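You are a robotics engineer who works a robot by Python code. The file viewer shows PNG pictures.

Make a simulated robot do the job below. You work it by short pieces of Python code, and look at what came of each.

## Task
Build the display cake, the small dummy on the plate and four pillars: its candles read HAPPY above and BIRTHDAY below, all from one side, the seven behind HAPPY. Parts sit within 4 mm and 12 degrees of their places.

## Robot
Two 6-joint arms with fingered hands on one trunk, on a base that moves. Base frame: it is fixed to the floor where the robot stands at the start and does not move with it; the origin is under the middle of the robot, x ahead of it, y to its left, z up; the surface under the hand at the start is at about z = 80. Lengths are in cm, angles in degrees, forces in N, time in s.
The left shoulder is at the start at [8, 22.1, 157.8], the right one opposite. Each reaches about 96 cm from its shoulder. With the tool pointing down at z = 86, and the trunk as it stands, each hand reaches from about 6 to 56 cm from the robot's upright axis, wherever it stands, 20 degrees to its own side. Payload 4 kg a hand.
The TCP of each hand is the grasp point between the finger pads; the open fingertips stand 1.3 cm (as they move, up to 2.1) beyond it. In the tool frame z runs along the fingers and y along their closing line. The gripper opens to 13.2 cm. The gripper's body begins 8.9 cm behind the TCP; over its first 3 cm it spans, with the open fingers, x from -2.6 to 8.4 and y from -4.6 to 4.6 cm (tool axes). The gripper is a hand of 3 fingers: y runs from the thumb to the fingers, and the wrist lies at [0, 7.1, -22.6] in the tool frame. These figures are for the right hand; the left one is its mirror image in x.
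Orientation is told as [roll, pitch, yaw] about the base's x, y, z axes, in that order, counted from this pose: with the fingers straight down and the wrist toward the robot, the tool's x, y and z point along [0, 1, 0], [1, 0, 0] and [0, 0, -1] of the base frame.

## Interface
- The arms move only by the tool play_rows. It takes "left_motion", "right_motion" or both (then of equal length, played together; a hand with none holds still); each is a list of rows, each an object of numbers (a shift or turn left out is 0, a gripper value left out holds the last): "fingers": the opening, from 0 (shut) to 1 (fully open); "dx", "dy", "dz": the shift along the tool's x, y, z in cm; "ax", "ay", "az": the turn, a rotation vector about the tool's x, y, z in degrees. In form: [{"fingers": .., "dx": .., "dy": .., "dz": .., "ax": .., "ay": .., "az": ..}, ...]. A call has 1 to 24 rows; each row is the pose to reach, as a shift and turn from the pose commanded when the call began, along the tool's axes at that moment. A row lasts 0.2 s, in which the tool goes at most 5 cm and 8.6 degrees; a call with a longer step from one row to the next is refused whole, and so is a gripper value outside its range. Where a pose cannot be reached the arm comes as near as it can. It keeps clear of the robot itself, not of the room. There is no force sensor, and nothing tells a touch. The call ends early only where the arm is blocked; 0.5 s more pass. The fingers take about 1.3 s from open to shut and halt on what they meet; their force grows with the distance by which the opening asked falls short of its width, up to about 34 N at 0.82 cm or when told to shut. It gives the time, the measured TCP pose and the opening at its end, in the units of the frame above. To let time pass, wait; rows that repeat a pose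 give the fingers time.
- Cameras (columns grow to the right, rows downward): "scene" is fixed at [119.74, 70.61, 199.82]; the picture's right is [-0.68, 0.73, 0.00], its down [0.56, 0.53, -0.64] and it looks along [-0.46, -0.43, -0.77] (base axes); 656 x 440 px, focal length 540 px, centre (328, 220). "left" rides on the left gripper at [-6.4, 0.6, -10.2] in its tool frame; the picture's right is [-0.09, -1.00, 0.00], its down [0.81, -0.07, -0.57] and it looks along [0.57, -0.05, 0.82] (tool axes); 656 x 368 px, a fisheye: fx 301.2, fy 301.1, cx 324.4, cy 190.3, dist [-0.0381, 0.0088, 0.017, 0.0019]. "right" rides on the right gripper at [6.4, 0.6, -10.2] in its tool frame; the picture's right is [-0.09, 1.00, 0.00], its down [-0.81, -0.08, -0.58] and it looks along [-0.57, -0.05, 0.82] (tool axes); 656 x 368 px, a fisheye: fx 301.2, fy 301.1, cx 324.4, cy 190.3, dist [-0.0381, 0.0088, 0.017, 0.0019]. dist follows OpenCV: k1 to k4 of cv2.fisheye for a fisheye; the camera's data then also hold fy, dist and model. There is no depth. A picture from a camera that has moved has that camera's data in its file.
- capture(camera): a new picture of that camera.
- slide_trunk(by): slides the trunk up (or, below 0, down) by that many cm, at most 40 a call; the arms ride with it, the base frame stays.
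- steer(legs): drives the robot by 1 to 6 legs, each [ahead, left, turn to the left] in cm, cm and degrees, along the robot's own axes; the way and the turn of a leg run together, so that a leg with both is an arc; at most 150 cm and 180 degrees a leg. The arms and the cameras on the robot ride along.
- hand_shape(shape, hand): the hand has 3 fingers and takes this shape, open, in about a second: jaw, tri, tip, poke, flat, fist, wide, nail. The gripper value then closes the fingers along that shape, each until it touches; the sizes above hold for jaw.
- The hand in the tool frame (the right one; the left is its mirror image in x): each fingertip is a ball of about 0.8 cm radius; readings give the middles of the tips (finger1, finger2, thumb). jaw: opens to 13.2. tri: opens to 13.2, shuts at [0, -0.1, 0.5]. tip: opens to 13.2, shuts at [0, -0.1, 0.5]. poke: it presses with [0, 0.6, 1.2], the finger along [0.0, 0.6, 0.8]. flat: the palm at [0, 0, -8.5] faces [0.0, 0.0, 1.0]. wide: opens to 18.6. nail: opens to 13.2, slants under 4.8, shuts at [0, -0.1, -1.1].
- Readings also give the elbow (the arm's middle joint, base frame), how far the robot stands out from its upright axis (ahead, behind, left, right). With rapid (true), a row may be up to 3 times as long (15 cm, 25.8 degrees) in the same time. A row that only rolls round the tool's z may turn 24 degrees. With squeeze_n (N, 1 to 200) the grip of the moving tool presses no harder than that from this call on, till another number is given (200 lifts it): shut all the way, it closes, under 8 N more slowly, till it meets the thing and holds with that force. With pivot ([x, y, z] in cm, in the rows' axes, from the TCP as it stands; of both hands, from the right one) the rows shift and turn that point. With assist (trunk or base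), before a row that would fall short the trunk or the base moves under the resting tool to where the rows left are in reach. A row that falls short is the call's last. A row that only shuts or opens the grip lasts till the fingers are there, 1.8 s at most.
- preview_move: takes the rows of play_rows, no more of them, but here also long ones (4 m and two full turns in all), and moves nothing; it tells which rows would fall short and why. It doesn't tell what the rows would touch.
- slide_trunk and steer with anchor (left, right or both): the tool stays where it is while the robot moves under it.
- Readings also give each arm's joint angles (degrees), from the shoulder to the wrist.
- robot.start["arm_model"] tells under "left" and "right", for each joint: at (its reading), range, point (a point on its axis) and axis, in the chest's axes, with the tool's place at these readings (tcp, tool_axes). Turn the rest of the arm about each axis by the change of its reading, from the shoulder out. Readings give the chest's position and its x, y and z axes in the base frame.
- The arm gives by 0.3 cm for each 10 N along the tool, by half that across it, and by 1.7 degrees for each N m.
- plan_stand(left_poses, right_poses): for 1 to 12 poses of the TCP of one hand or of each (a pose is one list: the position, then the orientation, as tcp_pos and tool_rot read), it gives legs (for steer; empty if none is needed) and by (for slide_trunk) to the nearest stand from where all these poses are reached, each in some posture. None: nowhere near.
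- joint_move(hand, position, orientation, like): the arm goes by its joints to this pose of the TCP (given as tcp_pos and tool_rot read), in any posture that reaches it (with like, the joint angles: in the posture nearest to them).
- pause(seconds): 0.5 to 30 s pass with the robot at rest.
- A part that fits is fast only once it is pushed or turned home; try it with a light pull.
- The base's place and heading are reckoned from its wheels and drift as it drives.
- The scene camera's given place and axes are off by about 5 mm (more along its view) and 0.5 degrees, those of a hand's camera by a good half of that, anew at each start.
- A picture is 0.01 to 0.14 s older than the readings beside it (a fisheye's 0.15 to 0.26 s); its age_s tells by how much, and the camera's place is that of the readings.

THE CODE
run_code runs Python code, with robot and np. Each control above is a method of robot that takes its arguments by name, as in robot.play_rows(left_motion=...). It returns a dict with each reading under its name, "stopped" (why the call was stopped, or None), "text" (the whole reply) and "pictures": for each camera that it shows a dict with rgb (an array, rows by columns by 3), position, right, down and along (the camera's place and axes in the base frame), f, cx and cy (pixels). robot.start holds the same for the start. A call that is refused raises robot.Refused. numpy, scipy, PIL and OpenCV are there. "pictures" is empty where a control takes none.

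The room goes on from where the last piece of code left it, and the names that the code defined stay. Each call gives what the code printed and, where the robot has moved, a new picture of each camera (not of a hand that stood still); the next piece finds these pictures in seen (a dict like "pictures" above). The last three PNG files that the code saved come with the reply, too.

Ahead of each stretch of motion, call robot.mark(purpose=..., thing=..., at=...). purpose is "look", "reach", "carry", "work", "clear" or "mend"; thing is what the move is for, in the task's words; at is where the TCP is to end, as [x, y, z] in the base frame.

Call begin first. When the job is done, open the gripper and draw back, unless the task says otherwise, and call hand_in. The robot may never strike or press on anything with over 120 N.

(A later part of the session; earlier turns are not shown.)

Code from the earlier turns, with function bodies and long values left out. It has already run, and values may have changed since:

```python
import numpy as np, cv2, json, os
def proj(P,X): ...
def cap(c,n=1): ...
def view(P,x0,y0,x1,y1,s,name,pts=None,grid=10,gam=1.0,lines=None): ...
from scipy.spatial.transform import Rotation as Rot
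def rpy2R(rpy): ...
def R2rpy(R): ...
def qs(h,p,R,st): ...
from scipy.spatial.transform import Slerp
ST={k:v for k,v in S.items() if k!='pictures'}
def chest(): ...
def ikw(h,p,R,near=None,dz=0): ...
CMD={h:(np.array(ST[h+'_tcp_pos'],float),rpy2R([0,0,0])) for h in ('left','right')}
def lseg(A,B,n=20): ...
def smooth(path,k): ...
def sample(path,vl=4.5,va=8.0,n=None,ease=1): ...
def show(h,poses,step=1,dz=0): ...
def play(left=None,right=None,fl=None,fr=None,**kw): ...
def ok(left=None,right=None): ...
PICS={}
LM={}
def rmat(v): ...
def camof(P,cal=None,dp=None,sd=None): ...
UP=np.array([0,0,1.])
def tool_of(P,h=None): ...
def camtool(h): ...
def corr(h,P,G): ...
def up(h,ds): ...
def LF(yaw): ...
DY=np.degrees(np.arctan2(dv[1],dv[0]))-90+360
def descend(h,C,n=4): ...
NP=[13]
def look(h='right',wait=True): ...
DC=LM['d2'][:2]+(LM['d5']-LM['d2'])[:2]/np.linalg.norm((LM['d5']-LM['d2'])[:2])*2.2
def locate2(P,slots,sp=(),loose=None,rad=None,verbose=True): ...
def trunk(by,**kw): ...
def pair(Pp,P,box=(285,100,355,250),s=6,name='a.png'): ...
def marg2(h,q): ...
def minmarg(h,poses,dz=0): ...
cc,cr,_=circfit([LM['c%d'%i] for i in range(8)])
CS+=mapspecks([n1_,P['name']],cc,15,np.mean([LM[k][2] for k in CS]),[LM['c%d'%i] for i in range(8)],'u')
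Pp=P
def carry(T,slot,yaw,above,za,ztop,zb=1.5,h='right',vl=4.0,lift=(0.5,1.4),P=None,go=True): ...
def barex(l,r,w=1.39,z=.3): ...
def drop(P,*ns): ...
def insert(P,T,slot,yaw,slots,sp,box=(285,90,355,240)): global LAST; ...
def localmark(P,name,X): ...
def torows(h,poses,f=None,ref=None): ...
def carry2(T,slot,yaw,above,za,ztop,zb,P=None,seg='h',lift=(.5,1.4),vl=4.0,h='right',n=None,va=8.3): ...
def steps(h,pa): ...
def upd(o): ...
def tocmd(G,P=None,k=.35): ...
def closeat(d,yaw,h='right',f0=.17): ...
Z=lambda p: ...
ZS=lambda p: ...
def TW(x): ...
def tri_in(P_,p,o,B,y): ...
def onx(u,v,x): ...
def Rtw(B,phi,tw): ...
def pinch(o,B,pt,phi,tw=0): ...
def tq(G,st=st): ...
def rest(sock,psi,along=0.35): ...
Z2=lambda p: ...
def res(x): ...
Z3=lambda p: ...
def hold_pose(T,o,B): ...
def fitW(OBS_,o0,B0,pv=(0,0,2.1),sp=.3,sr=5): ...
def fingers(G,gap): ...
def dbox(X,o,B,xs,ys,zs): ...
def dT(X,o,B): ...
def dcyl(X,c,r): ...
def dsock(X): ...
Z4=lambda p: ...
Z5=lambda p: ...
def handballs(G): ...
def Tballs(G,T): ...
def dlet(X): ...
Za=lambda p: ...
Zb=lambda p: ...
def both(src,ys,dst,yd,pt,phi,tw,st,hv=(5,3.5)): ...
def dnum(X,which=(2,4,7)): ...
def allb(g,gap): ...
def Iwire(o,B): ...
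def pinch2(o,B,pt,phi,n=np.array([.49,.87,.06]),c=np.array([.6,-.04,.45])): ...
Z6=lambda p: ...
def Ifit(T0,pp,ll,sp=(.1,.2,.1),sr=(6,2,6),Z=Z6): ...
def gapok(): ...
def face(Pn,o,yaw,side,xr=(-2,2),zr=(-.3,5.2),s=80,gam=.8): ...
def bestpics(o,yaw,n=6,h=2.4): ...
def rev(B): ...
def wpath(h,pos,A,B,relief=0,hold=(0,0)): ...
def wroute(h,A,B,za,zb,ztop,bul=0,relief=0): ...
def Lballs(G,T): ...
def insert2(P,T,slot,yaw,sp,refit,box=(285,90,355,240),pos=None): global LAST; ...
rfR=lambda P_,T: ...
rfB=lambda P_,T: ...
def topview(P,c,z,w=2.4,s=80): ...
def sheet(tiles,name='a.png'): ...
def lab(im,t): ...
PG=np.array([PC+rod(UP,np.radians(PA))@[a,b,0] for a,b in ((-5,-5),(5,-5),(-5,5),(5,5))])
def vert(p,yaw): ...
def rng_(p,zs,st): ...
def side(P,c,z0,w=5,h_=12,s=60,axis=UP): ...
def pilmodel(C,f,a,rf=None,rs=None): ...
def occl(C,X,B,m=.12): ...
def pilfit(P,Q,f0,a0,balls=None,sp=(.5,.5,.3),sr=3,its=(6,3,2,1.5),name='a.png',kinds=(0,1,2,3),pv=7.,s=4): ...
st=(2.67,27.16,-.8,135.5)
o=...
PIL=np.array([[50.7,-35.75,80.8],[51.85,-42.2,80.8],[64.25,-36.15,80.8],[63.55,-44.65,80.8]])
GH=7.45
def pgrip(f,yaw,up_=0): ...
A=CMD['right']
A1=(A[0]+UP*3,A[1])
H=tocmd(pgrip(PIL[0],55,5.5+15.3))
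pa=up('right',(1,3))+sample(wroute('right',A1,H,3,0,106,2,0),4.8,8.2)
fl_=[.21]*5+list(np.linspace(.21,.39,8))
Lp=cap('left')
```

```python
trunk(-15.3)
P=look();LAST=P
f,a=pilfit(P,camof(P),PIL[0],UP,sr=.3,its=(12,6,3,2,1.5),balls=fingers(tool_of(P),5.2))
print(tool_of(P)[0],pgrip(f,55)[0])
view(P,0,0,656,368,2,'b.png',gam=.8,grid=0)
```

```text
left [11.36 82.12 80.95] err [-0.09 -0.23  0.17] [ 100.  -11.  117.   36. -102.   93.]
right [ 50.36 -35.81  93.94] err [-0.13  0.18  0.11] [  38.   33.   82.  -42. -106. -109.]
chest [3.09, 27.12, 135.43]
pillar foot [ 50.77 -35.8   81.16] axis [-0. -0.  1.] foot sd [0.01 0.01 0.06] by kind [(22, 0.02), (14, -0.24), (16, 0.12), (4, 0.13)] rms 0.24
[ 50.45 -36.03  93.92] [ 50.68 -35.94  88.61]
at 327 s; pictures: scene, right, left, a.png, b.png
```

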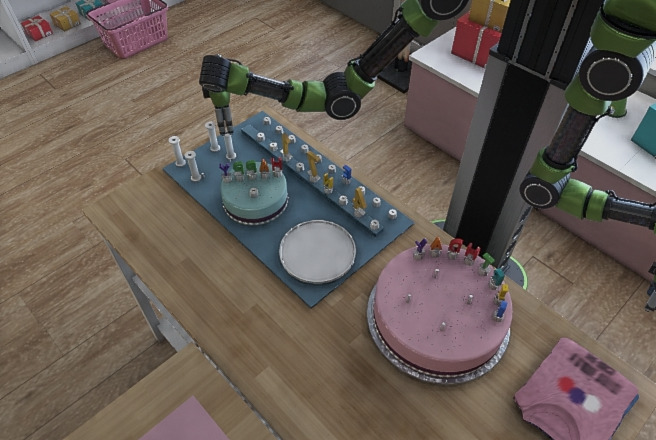

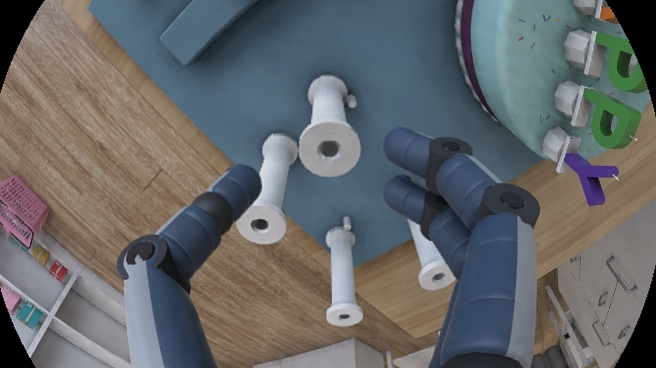

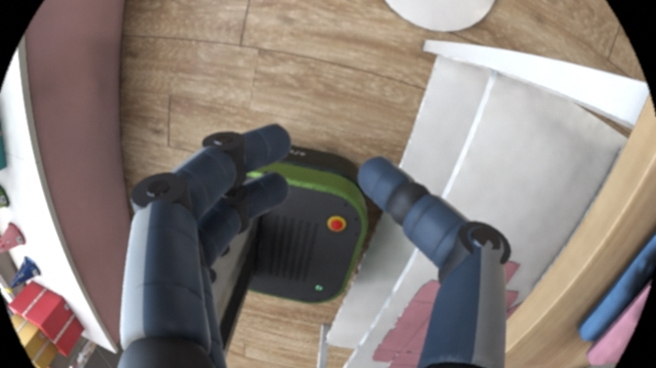

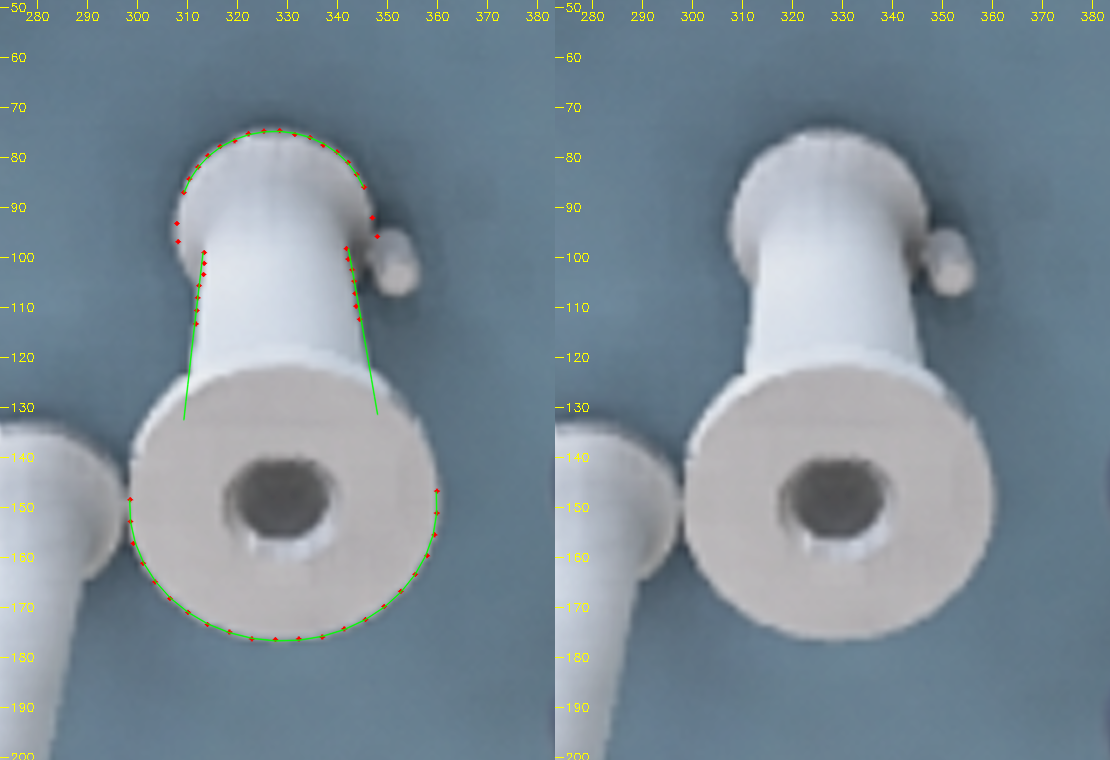

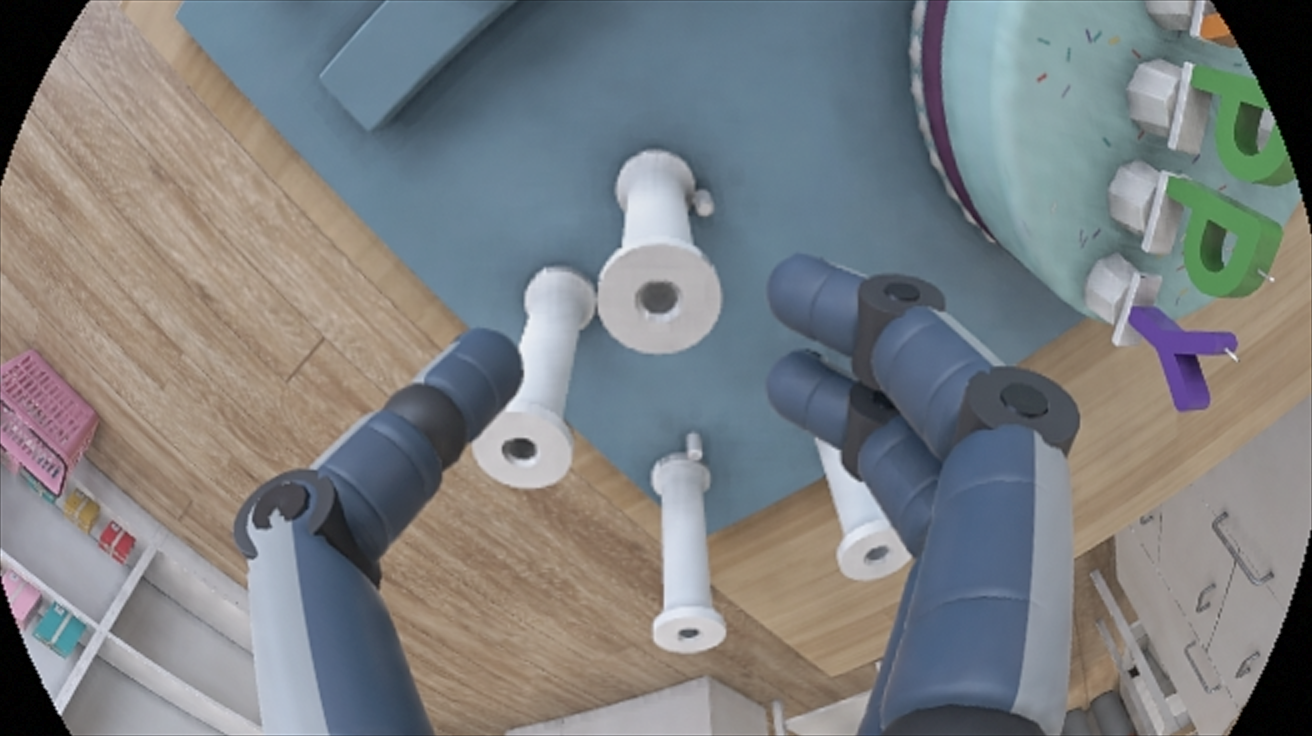

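```python
for RF,RS,PH in ((1.52,1.05,10),(1.53,1.05,10),(1.54,1.06,10),(1.55,1.07,10),(1.53,1.05,9.95)):
    f,a=pilfit(P,camof(P),PIL[0],UP,sr=.3,its=(6,3,2,1.5),balls=fingers(tool_of(P),5.2),name=None)
for i in (1,3):
    pilfit(P,camof(P),PIL[i],UP,sr=.1,sp=(.5,.5,.02),its=(6,3,2,1.5),balls=fingers(tool_of(P),5.2),name=None)
```

```text
pillar foot [ 50.83 -35.84  80.95] axis [-0. -0.  1.] foot sd [0.01 0.01 0.06] by kind [(22, 0.0), (14, -0.0), (16, 0.05), (4, 0.0)] rms 0.2
pillar foot [ 50.85 -35.86  80.89] axis [-0. -0.  1.] foot sd [0.01 0.01 0.06] by kind [(22, -0.01), (14, -0.0), (16, -0.0), (4, 0.0)] rms 0.18
pillar foot [ 50.87 -35.88  80.8 ] axis [-0. -0.  1.] foot sd [0.01 0.01 0.06] by kind [(22, -0.01), (14, 0.0), (16, 0.01), (4, -0.06)] rms 0.17
pillar foot [ 50.9  -35.9   80.72] axis [ 0. -0.  1.] foot sd [0.01 0.01 0.06] by kind [(22, -0.01), (14, -0.12), (16, 0.01), (4, -0.06)] rms 0.17
pillar foot [ 50.84 -35.85  80.94] axis [-0. -0.  1.] foot sd [0.01 0.01 0.05] by kind [(22, -0.01), (14, 0.01), (16, 0.0), (4, -0.06)] rms 0.18
pillar foot [ 52.05 -42.33  80.81] axis [0. 0. 1.] foot sd [0.01 0.02 0.02] by kind [(19, -0.01), (16, 0.06), (15, 0.29), (4, -0.0)] rms 0.4
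pillar foot [ 63.65 -44.92  80.86] axis [0. 0. 1.] foot sd [0.05 0.04 0.04] by kind [(22, 0.13), (26, -0.02), (14, 0.17), (4, -0.1)] rms 0.34
at 327 s; pictures: none, as the robot has not moved
```

```python
RF,RS,PH=1.54,1.06,10.
f,a=pilfit(P,camof(P),PIL[0],UP,sr=.3,its=(6,3,2,1.5),balls=fingers(tool_of(P),5.2),name=None)
C=corr('right',P,pgrip(f,55));print(C[0]-CMD['right'][0])
play(right=descend('right',C)[:5],fr=[.39,.39,.39,.33,.28])
def pil_intool(P,T0=None,name='a.png',its=(12,6,3,2,1.5),sr=3):
    T0=T0 or (np.array([0,.17,GH]),np.array([0,0,-1.]))
    return pilfit(P,camtool('right'),*T0,sr=sr,its=its,balls=fingers((np.zeros(3),np.eye(3)),max(1.2,ST['right_finger_gap'])),name=name)
P=look();LAST=P;T=pil_intool(P);print(ST['right_fingertips'])
```

```text
pillar foot [ 50.87 -35.88  80.8 ] axis [-0. -0.  1.] foot sd [0.01 0.01 0.06] by kind [(22, -0.01), (14, 0.0), (16, 0.01), (4, -0.06)] rms 0.17
[ 0.33  0.01 -5.67]
right t 329.0 at [ 50.67 -35.77  88.41] [0.0, -0.1, 54.9] err [-0.15  0.21  0.26] [ 0.07 -0.05 -0.23] gap 3.59 q [  38.   31.   76.  -41. -100. -103.] chest [3.08, 27.12, 135.44]
pillar foot [-0.02  0.11  7.42] axis [ 0. -0. -1.] foot sd [0.01 0.01 0.02] by kind [(22, -0.02), (22, -0.12), (16, 0.01), (3, 0.02)] rms 0.33
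[[1.1, 2.71, 0.59], [-1.23, 2.61, 0.66], [-0.01, -2.83, 0.39]]
at 329 s; pictures: scene, right, a.png
```

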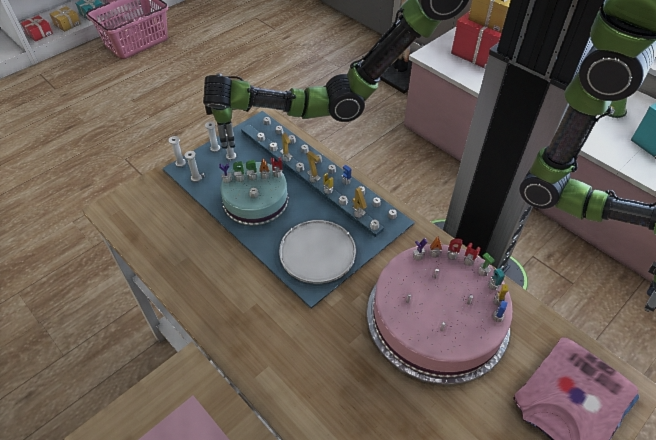

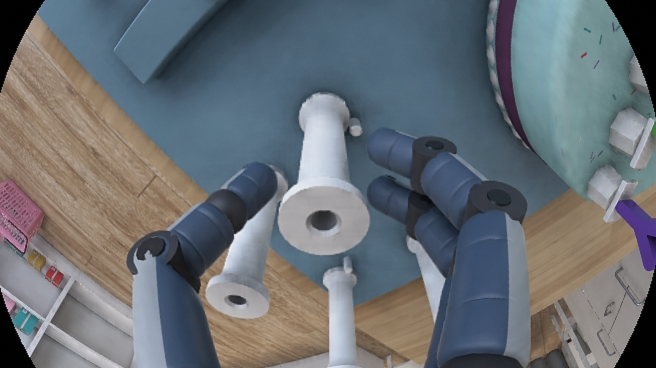

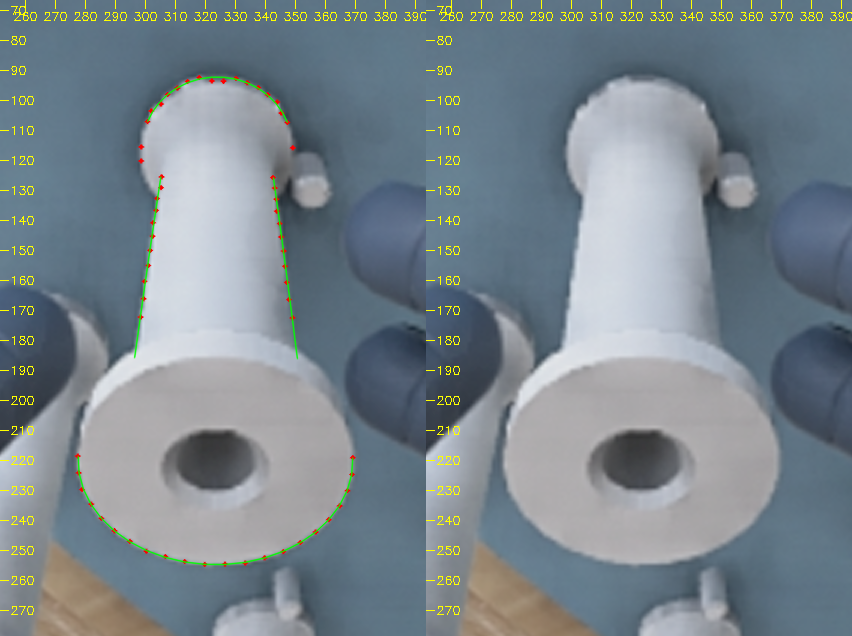

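```python
play(right=up('right',[0,0,0]),fr=[.2,.16,0],squeeze_n=8)
P=look();LAST=P;T=pil_intool(P,T);print(ST['right_fingertips'],ST['right_finger_gap'])
```

```text
right t 331.9 at [ 50.71 -35.75  88.41] [0.0, -0.1, 54.9] err [-0.11  0.23  0.26] [ 0.07 -0.05 -0.23] gap 1.37 q [  38.   31.   76.  -41. -100. -103.] chest [3.09, 27.11, 135.44]
pillar foot [-0.    0.03  7.31] axis [ 0.    0.04 -1.  ] foot sd [0.02 0.01 0.05] by kind [(17, 0.01), (10, -0.12), (16, 0.01), (4, 0.07)] rms 0.4
[[1.2, 1.34, 0.53], [-1.17, 1.46, 0.45], [0.08, -1.5, 0.35]] 1.37
at 332 s; pictures: scene, right, a.png
```

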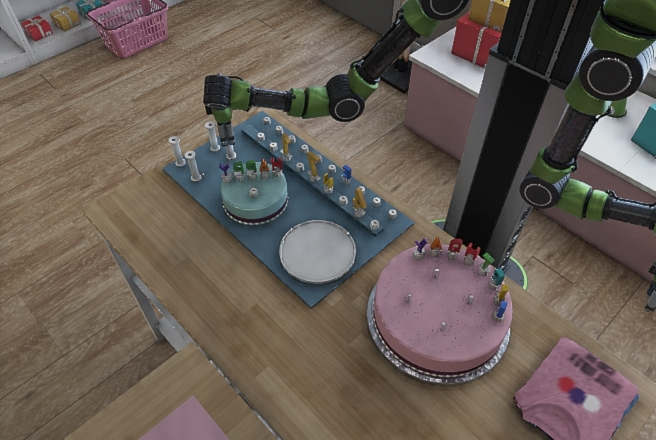

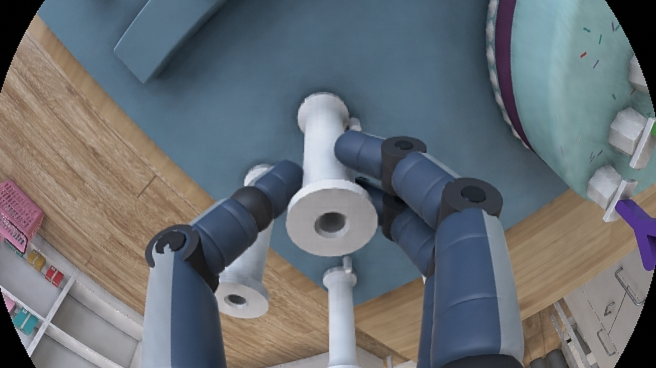

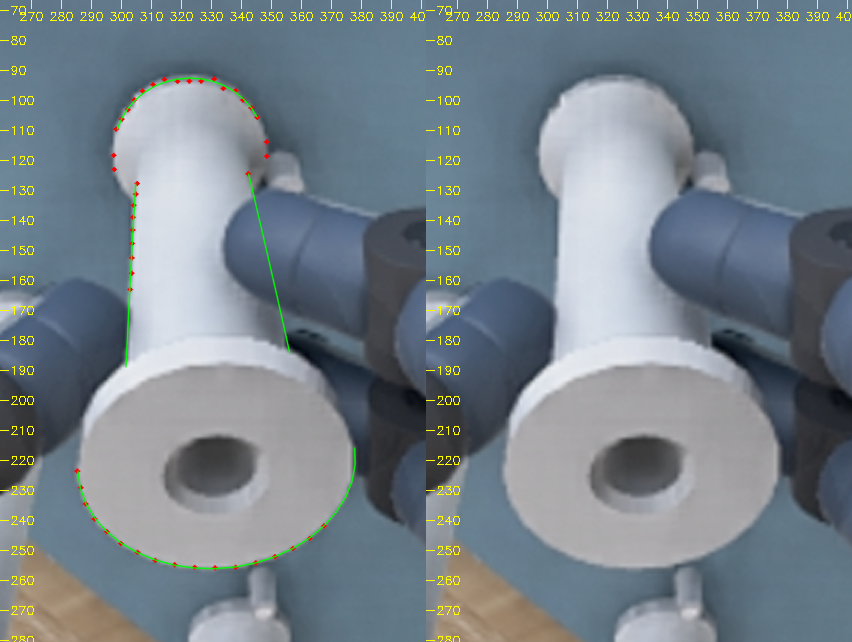

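```python
def pil_place(T,foot,yaw):
    "tool pose that sets the held pillar upright with its foot at foot"
    R=rpy2R([0,0,yaw]);a=R@T[1];c=np.cross(a,UP);R=rmat(c/max(1e-9,np.linalg.norm(c))*np.arcsin(np.linalg.norm(c)))@R
    return np.array(foot)-R@T[0],R
def swing(A,B,z1,z2,n=50,rb=0):
    "arc about the right shoulder; rises to z1 at A, falls from z2 to B"
    sh=chest()[0][:2]+[7.5,-22.2];pol=lambda p:(np.linalg.norm(p[:2]-sh),np.arctan2(*(p[:2]-sh)[::-1]));(ra,ta),(rb_,tb)=pol(A[0]),pol(B[0])
    Rs=lseg(A,B,n);mid=[]
    for i,t in enumerate(np.linspace(0,1,n+1)):
        r=ra+(rb_-ra)*t+rb*np.sin(np.pi*t);th=ta+(tb-ta)*t;mid.append((np.r_[sh+r*np.array([np.cos(th),np.sin(th)]),z1+(z2-z1)*t],Rs[i][1]))
    pre=lseg(A,mid[0],max(2,int(abs(z1-A[0][2])*.7)))[:-1] if z1-A[0][2]>.05 else [];post=lseg(mid[-1],B,max(2,int(abs(z2-B[0][2])*.7)))[1:] if z2-B[0][2]>.05 else []
    return smooth(pre+mid+post,5)
robot.mark(purpose='carry',thing='first pillar',at=[float(x) for x in pil_place(T,np.r_[PG[2][:2],89.65],185)[0]])
play(right=up('right',(.5,1.5,3.0)))
P=look();LAST=P;T=pil_intool(P,T);print(ST['right_fingertips'],ST['right_finger_gap'])
H=tocmd(pil_place(T,PG[2]+UP*1.5,185))
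pa=sample(swing(CMD['right'],H,104.5,103.5),4.6,8);print(len(pa),steps('right',pa),minmarg('right',pa));show('right',pa,2)
```

```text
right t 333.5 at [ 50.67 -35.64  91.35] [-0.1, 0.0, 54.9] err [-0.15  0.34  0.2 ] [-0.07 -0.08 -0.23] gap 1.38 q [  38.   32.   79.  -41. -104. -106.] chest [3.08, 27.12, 135.44]
pillar foot [-0.13 -0.1   7.54] axis [-0.06  0.03 -1.  ] foot sd [0.01 0.01 0.04] by kind [(20, -0.02), (9, -0.23), (16, -0.01), (4, 0.09)] rms 0.28
[[1.27, 0.92, 0.26], [-1.13, 1.58, 0.5], [-0.03, -1.4, 0.33]] 1.38
25 (np.float64(4.5129325419399935), np.float64(6.222088043434071)) (0.0, 3)
0 [ 50.82 -35.98  93.41] [ 0. -0. 55.] (array([  37.,   33.,   80.,  -42., -105., -108.]), np.float64(9.7))
2 [ 51.09 -35.71 102.4 ] [ 0. -0. 56.] (array([  37.,   39.,   86.,  -45., -114., -116.]), np.float64(1.1))
4 [ 56.58 -29.58 104.41] [-0. -0. 67.] (array([  29.,   40.,   88.,  -44., -114., -120.]), np.float64(0.8))
6 [ 61.59 -22.08 104.31] [-0. -1. 79.] (array([  20.,   40.,   88.,  -42., -112., -123.]), np.float64(2.6))
8 [ 65.37 -13.9  104.22] [-0. -1. 92.] (array([  12.,   39.,   88.,  -40., -111., -125.]), np.float64(4.3))
10 [ 67.83  -5.23 104.12] [ -1.  -2. 104.] (array([   3.,   39.,   89.,  -38., -109., -127.]), np.float64(6.0))
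12 [ 68.92   3.72 104.03] [ -1.  -2. 116.] (array([  -5.,   39.,   89.,  -36., -107., -129.]), np.float64(7.7))
14 [ 68.62  12.74 103.94] [ -1.  -2. 129.] (array([ -14.,   38.,   90.,  -34., -106., -131.]), np.float64(9.4))
16 [ 66.95  21.59 103.84] [ -2.  -2. 141.] (array([ -22.,   38.,   90.,  -32., -104., -134.]), np.float64(11.1))
18 [ 63.92  30.09 103.75] [ -2.  -2. 153.] (array([ -31.,   38.,   91.,  -30., -102., -136.]), np.float64(12.7))
20 [ 59.65  38.03 103.66] [ -3.  -2. 165.] (array([ -39.,   37.,   92.,  -28., -101., -138.]), np.float64(14.3))
22 [ 54.22  45.23 103.55] [ -3.  -2. 177.] (array([ -47.,   37.,   92.,  -26.,  -99., -141.]), np.float64(15.9))
24 [ 50.03  49.64 101.61] [  -4.   -2. -175.] (array([ -53.,   35.,   91.,  -25.,  -96., -141.]), np.float64(19.2))
at 334 s; pictures: scene, right, a.png
```

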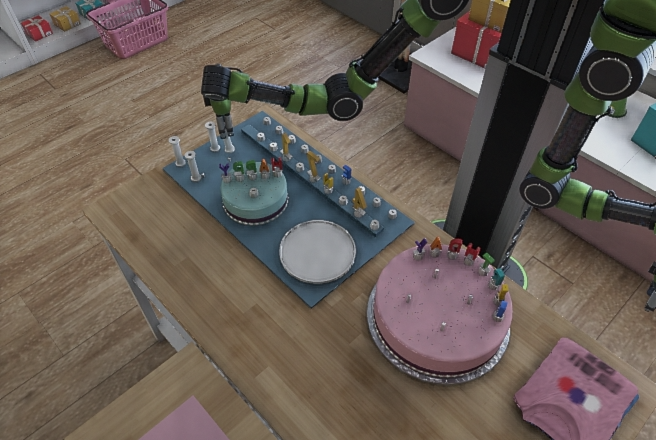

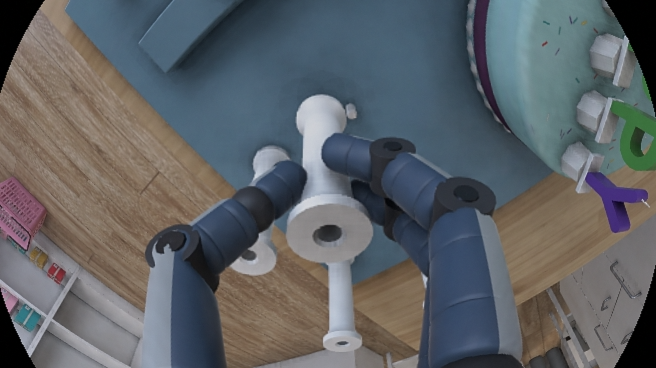

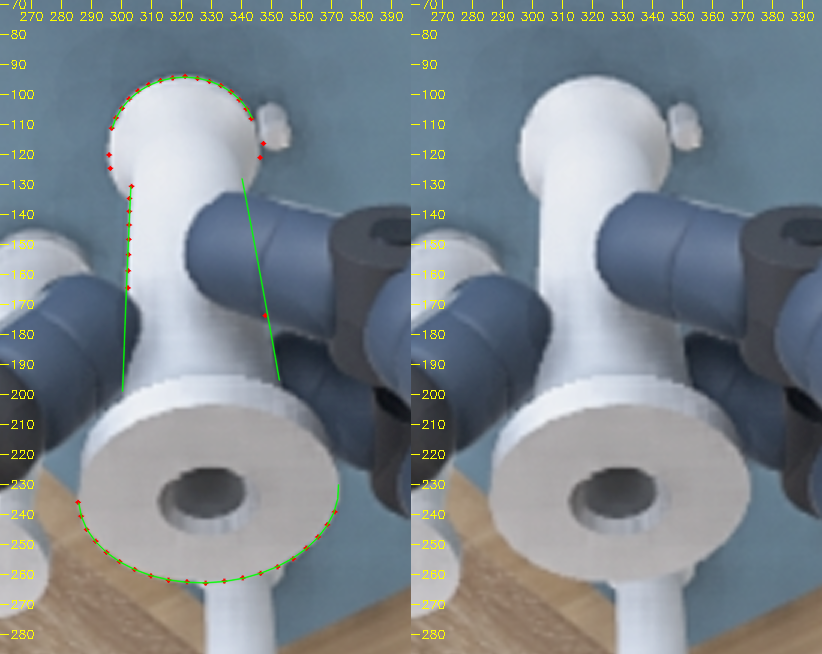

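```python
Pp=P;P=look(wait=False);print(P['o']['t'],Pp['o']['t'],P['o']['right_fingertips'],Pp['o']['right_fingertips'])
T2=pil_intool(P,T,name=None)
pair(PICS['R%d'%(NP[0]-2)],P,(250,80,420,280),4,'a.png')
print(np.abs(P['f32']-Pp['f32'])[80:280,250:420].mean(),np.abs(P['f32']-Pp['f32'])[0:80,250:420].mean())
```

```text
Traceback (most recent call last):
  File "code206", line 1, in <module>
    Pp=P;P=look(wait=False);print(P['o']['t'],Pp['o']['t'],P['o']['right_fingertips'],Pp['o']['right_fingertips'])
                                  ~~~~~~^^^^^
KeyError: 't'
at 334 s; pictures: none, as the robot has not moved
```

```python
print(P['o'])
T2=pil_intool(P,T,name=None)
pair(PICS['R%d'%(NP[0]-2)],P,(250,80,420,280),4,'a.png')
print(np.abs(P['f32']-Pp['f32'])[80:280,250:420].mean(),np.abs(P['f32']-Pp['f32'])[0:80,250:420].mean())
```

```text
{'stopped': None, 'text': 'taken', 'taken': ''}
pillar foot [-0.13 -0.1   7.53] axis [-0.06  0.03 -1.  ] foot sd [0.01 0.01 0.05] by kind [(19, 0.01), (8, -0.17), (16, -0.02), (4, 0.05)] rms 0.26
5.9067793 5.240723
at 334 s; pictures: a.png
```

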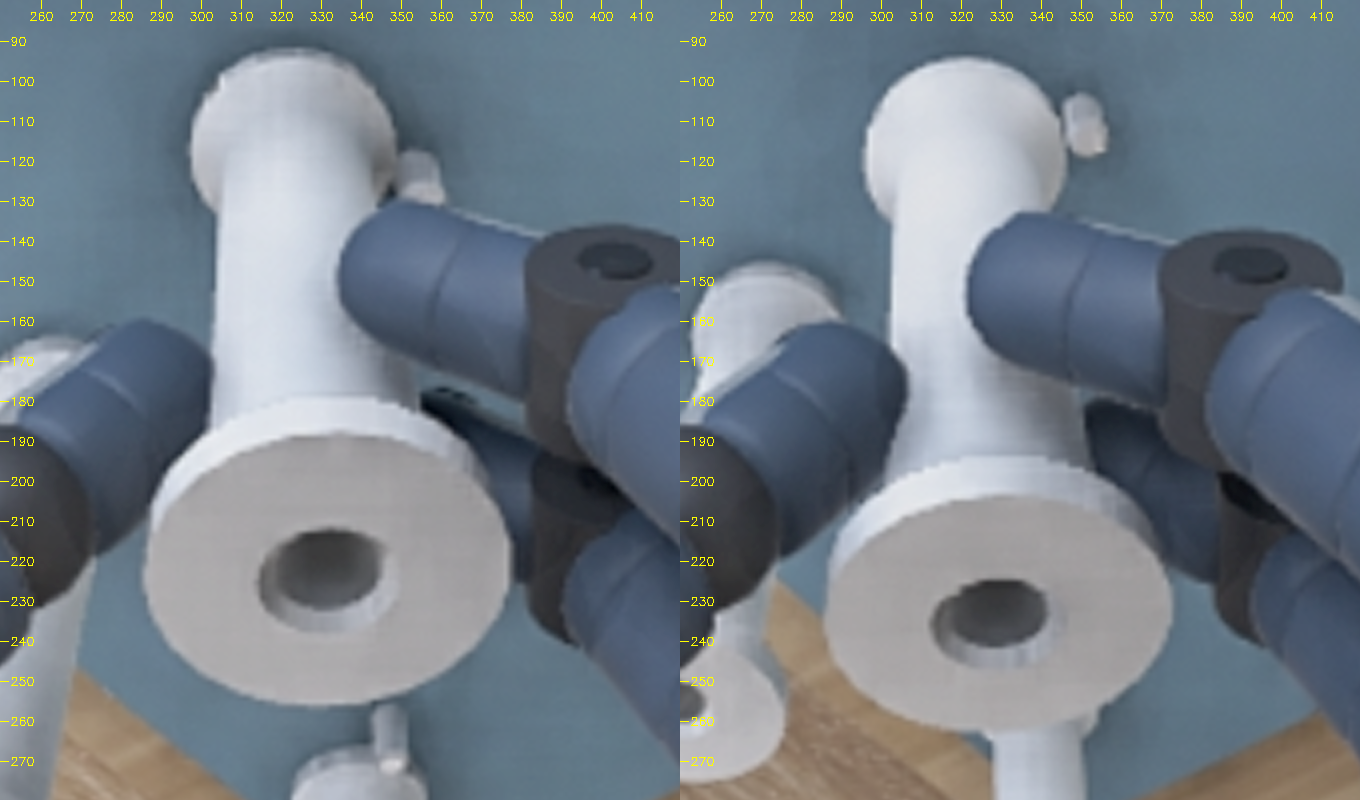

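```python
p,R=CMD['right']
robot.mark(purpose='mend',thing='first pillar',at=[float(x) for x in p-UP*2.82])
play(right=up('right',(-1.2,-2.3,-2.75,-2.82)))
p,R=CMD['right'];C=(p+R@[-.13,-.3,0]-UP*.1,R)
play(right=[(p,R),(p,R),C,C],fr=[.15,.2,.2,.2])
P=look();LAST=P;T=pil_intool(P);print(ST['right_fingertips'],ST['right_finger_gap'])
```

```text
right t 335.2 at [ 50.66 -35.65  88.56] [-0.1, -0.1, 54.9] err [-0.16  0.33  0.23] [ 0.01 -0.14 -0.23] gap 1.39 q [  37.   31.   76.  -41. -100. -103.] chest [3.05, 27.15, 135.44]
right t 336.8 at [ 50.71 -36.01  88.34] [0.0, -0.1, 54.9] err [-0.04  0.29  0.11] [ 0.07 -0.05 -0.23] gap 2.52 q [  38.   31.   75.  -41. -100. -103.] chest [3.08, 27.11, 135.44]
pillar foot [-0.33  0.21  7.47] axis [-0. -0. -1.] foot sd [0.01 0.01 0.03] by kind [(21, -0.0), (17, -0.13), (16, 0.07), (4, -0.0)] rms 0.3
[[1.18, 2.11, 0.47], [-1.27, 2.12, 0.48], [0.07, -2.22, 0.41]] 2.52
at 337 s; pictures: scene, right, a.png
```

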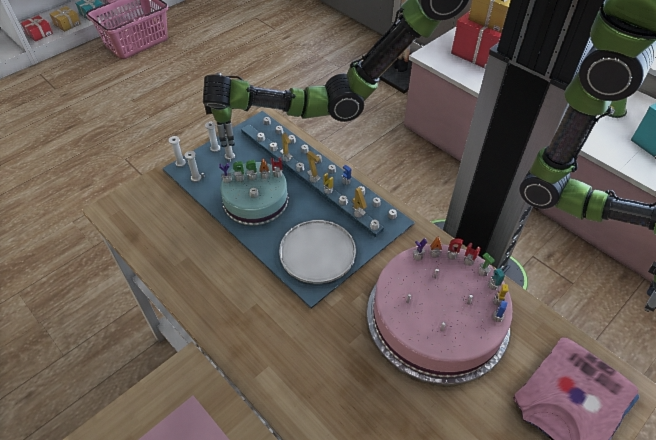

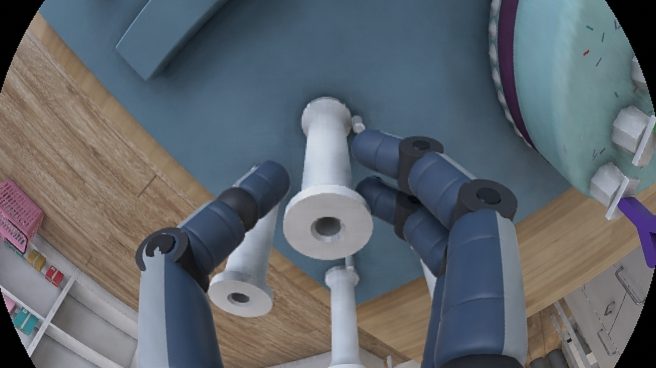

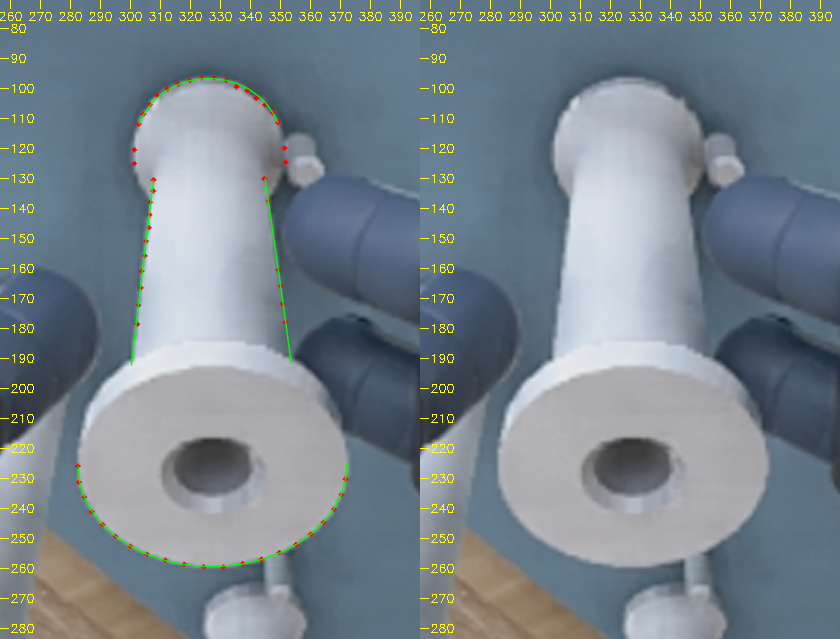

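```python
def pclose(T,k=.85,f=.085,tgt=(.02,.25)):
    p,R=CMD['right'];c=T[0]+T[1]*(T[0][2]-.4);C=(p+R@[k*(c[0]-tgt[0]),k*(c[1]-tgt[1]),0],R)
    play(right=[C]*4,fr=[.19,.17,.14,f],squeeze_n=12)
pclose(T)
P=look();LAST=P;T=pil_intool(P);print(ST['right_fingertips'],ST['right_finger_gap'])
```

```text
right t 338.9 at [ 50.84 -36.17  88.35] [0.0, -0.1, 54.9] err [-0.14  0.34  0.12] [ 0.07 -0.05 -0.23] gap 1.63 q [  38.   31.   74.  -41. -100. -103.] chest [3.09, 27.11, 135.44]
pillar foot [-0.08 -0.06  7.37] axis [ 0.    0.05 -1.  ] foot sd [0.02 0.01 0.06] by kind [(17, 0.01), (11, -0.0), (16, 0.01), (4, 0.13)] rms 0.25
[[1.25, 1.48, 0.52], [-1.19, 1.67, 0.45], [-0.07, -1.42, 0.38]] 1.58
at 339 s; pictures: scene, right, a.png
```

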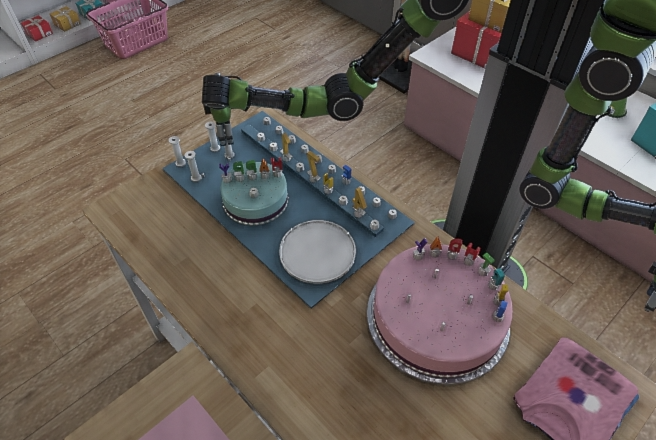

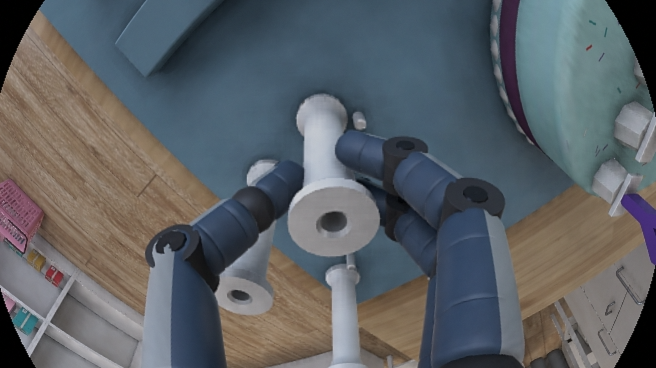

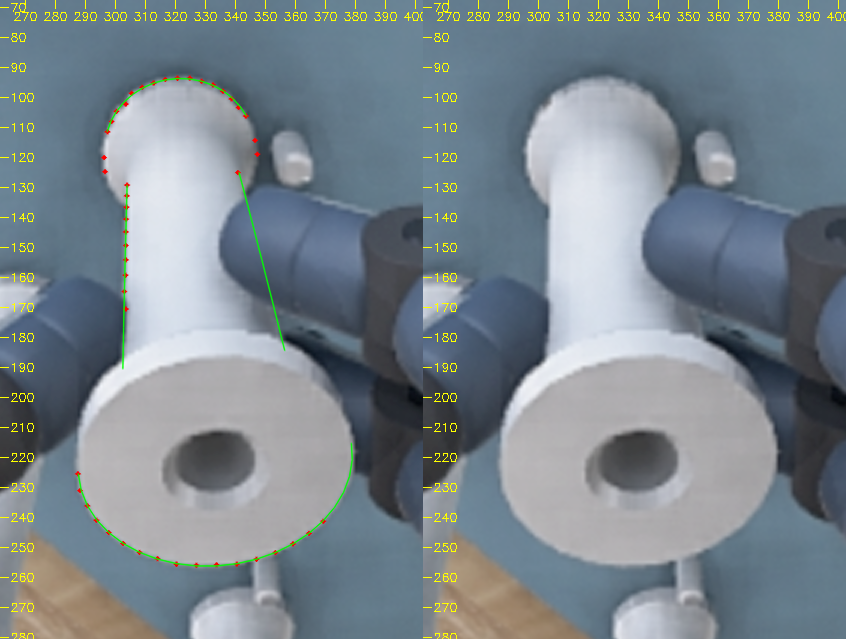

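```python
robot.mark(purpose='carry',thing='first pillar',at=[float(x) for x in pil_place(T,np.r_[PG[2][:2],89.65],185)[0]])
play(right=up('right',(.5,1.5,2.5)))
P=look();LAST=P;T=pil_intool(P,T,name=None);print(ST['right_fingertips'],ST['right_finger_gap'])
P=look();LAST=P;T=pil_intool(P,T);print(ST['right_fingertips'],ST['right_finger_gap'])
```

```text
right t 340.6 at [ 50.83 -36.23  90.94] [-0.1, 0.0, 54.9] err [-0.15  0.28  0.21] [-0.07 -0.08 -0.23] gap 1.58 q [  38.   32.   77.  -41. -102. -105.] chest [3.08, 27.11, 135.44]
pillar foot [-0.11 -0.1   7.4 ] axis [ 0.    0.06 -1.  ] foot sd [0.02 0.01 0.06] by kind [(17, 0.02), (12, -0.24), (16, 0.01), (4, 0.13)] rms 0.23
[[1.25, 1.48, 0.52], [-1.19, 1.67, 0.45], [-0.07, -1.42, 0.38]] 1.58
pillar foot [-0.11 -0.1   7.41] axis [ 0.    0.06 -1.  ] foot sd [0.02 0.01 0.06] by kind [(17, 0.02), (12, -0.24), (16, 0.07), (4, 0.13)] rms 0.25
[[1.25, 1.48, 0.52], [-1.19, 1.67, 0.45], [-0.07, -1.42, 0.38]] 1.58
at 342 s; pictures: scene, right, a.png
```

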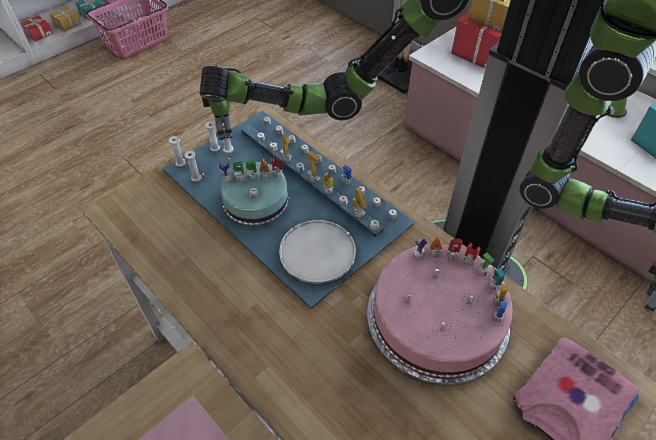

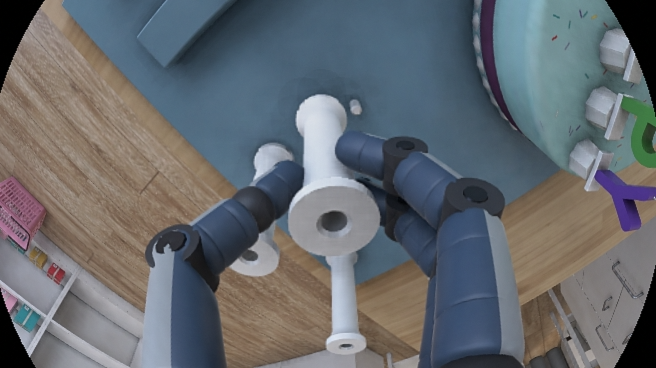

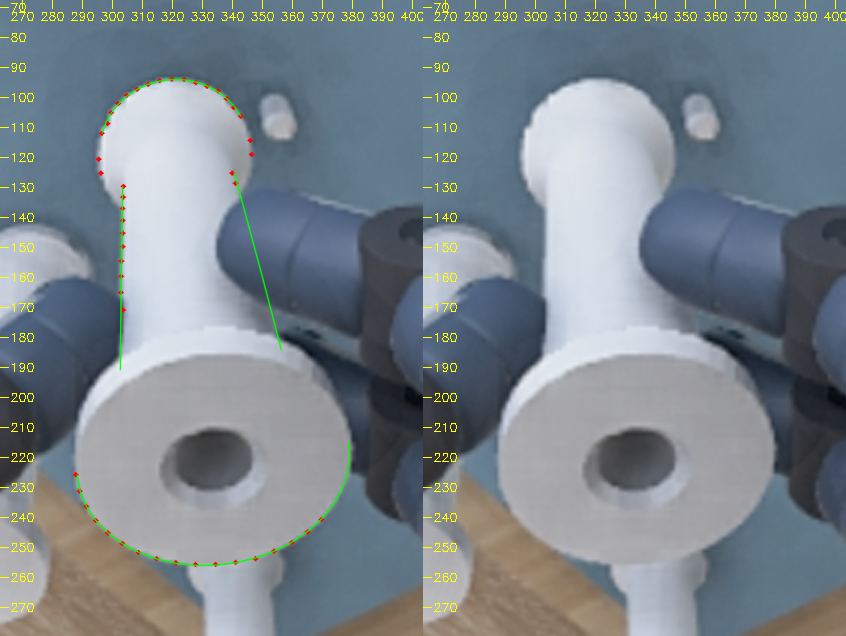

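```python
def swing2(A,B,z1,z2,rb=0,o0=0.0,o1=1.0):
    pos=np.array([p for p,_ in swing(A,B,z1,z2,rb=rb)]);d=np.r_[0,np.cumsum(np.linalg.norm(np.diff(pos,axis=0),axis=1))];t=np.clip((d/d[-1]-o0)/(o1-o0),0,1)
    sl=Slerp([0,1],Rot.from_matrix([A[1],B[1]]));return [(p,sl(s).as_matrix()) for p,s in zip(pos,t)]
LEFTP=[1,2,3];PLACED=[]
def pilballs(g,T): return np.array([np.r_[g[0]+g[1]@(T[0]+T[1]*h_),1.55] for h_ in np.linspace(1.0,9.5,10)]+[np.r_[g[0]+g[1]@(T[0]+[1.2*np.cos(t),1.2*np.sin(t),-.35]),.35] for t in np.arange(8)*np.pi/4])
def dworld(X,skip=()):
    o={'cakeL':dlet(X),'dumL':min(dbox(X,LM['d%d'%i],LF(DY),(-1.5,1.5),(-.7,.7),(0,5.1)) for i in range(5)),'num':dnum(X),'dummy':dcyl(X,np.r_[DC[:2],87.85],9.4),'cake':dcyl(X,np.r_[cc[:2],89.65],16)}
    o['pil']=min([dcyl(X,PIL[i]+UP*10,1.55) for i in LEFTP if i not in skip]+[dcyl(X,np.r_[PG[i][:2],99.65],1.55) for i in PLACED]+[99]);o['peg']=min([dcyl(X,PG[i],.4) for i in range(4) if i not in PLACED]+[99]);return o
def clear(pa,T=None,gap=2,skip=()):
    L=[CMD['right']]+list(pa);F=[g for a,b in zip(L[:-1],L[1:]) for g in lseg(a,b,3)[1:]]
    D_=[dworld(np.r_[allb(g,gap),pilballs(g,T)] if T else allb(g,gap),skip) for g in F];print({k:(round(min(d[k] for d in D_),1),int(np.argmin([d[k] for d in D_]))//3) for k in D_[0]})
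H=tocmd(pil_place(T,PG[2]+UP*1.5,185))
pa=sample(swing2(CMD['right'],H,104.3,103.3,o1=.95),4.8,8);print(len(pa),steps('right',pa),minmarg('right',pa));clear(pa,T);ok(right=pa)
```

```text
24 (np.float64(4.7698054876266545), np.float64(5.952543447998239)) (6.8, 3)
{'cakeL': (np.float64(4.8), 23), 'dumL': (np.float64(1.5), 6), 'num': (np.float64(11.2), 0), 'dummy': (np.float64(8.2), 8), 'cake': (np.float64(4.0), 23), 'pil': (np.float64(2.1), 0), 'peg': (np.float64(1.0), 23)}
right 24 rows (6.8, 3) every row is in reach
at 342 s; pictures: scene
```

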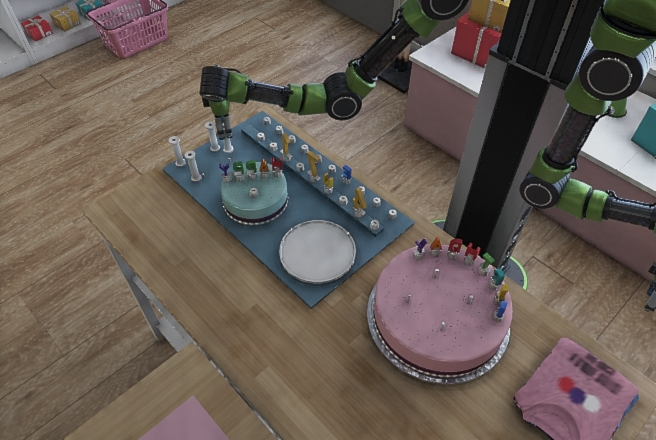

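```python
pa=sample(swing2(CMD['right'],H,105.4,103.6,o1=.95),4.9,8);print(len(pa),steps('right',pa),minmarg('right',pa));clear(pa,T)
play(right=pa)
P=look();LAST=P;locate2(P,[],CS,loose=.4);T=pil_intool(P,T)
def pil_world(P,T): p,R=tool_of(P);return p+R@T[0],R@T[1]
print(pil_world(P,T),PG[2],ST['right_fingertips'])
Q=camof(P);view(P,0,0,656,368,2,'b.png',gam=.8,grid=0,pts=list(proj(Q,PG))+list(proj(Q,np.array([LM[s] for s in CS]))))
```

```text
24 (np.float64(4.82659445195543), np.float64(5.95254344799823)) (6.2, 3)
{'cakeL': (np.float64(4.8), 23), 'dumL': (np.float64(2.5), 6), 'num': (np.float64(11.2), 0), 'dummy': (np.float64(8.6), 0), 'cake': (np.float64(4.0), 23), 'pil': (np.float64(2.1), 0), 'peg': (np.float64(1.0), 23)}
right t 347.5 at [ 50.38  50.52 102.02] [-0.2, -3.0, -175.3] err [0.33 0.38 0.47] [ 0.22 -0.14 -0.48] gap 1.5 q [ -54.   38.   87.  -27.  -98. -142.] chest [2.93, 27.56, 135.45]
R112 specks 26 marks 26 rms 0.19 DP [ 0.08  0.12 -0.13  0.08 -0.01 -0.03] sd [0.07 0.08 0.03]
pillar foot [0.01 0.12 7.35] axis [-0.01  0.02 -1.  ] foot sd [0.01 0.01 0.05] by kind [(18, 0.0), (9, -0.12), (16, -0.01), (4, 0.14)] rms 0.19
(array([50.02, 50.46, 94.47]), array([0.03, 0.01, 1.  ])) [49.85 50.21 92.57] [[1.23, 1.42, 0.34], [-1.18, 1.54, 0.41], [-0.07, -1.42, 0.38]]
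at 348 s; pictures: scene, right, a.png, b.png
```

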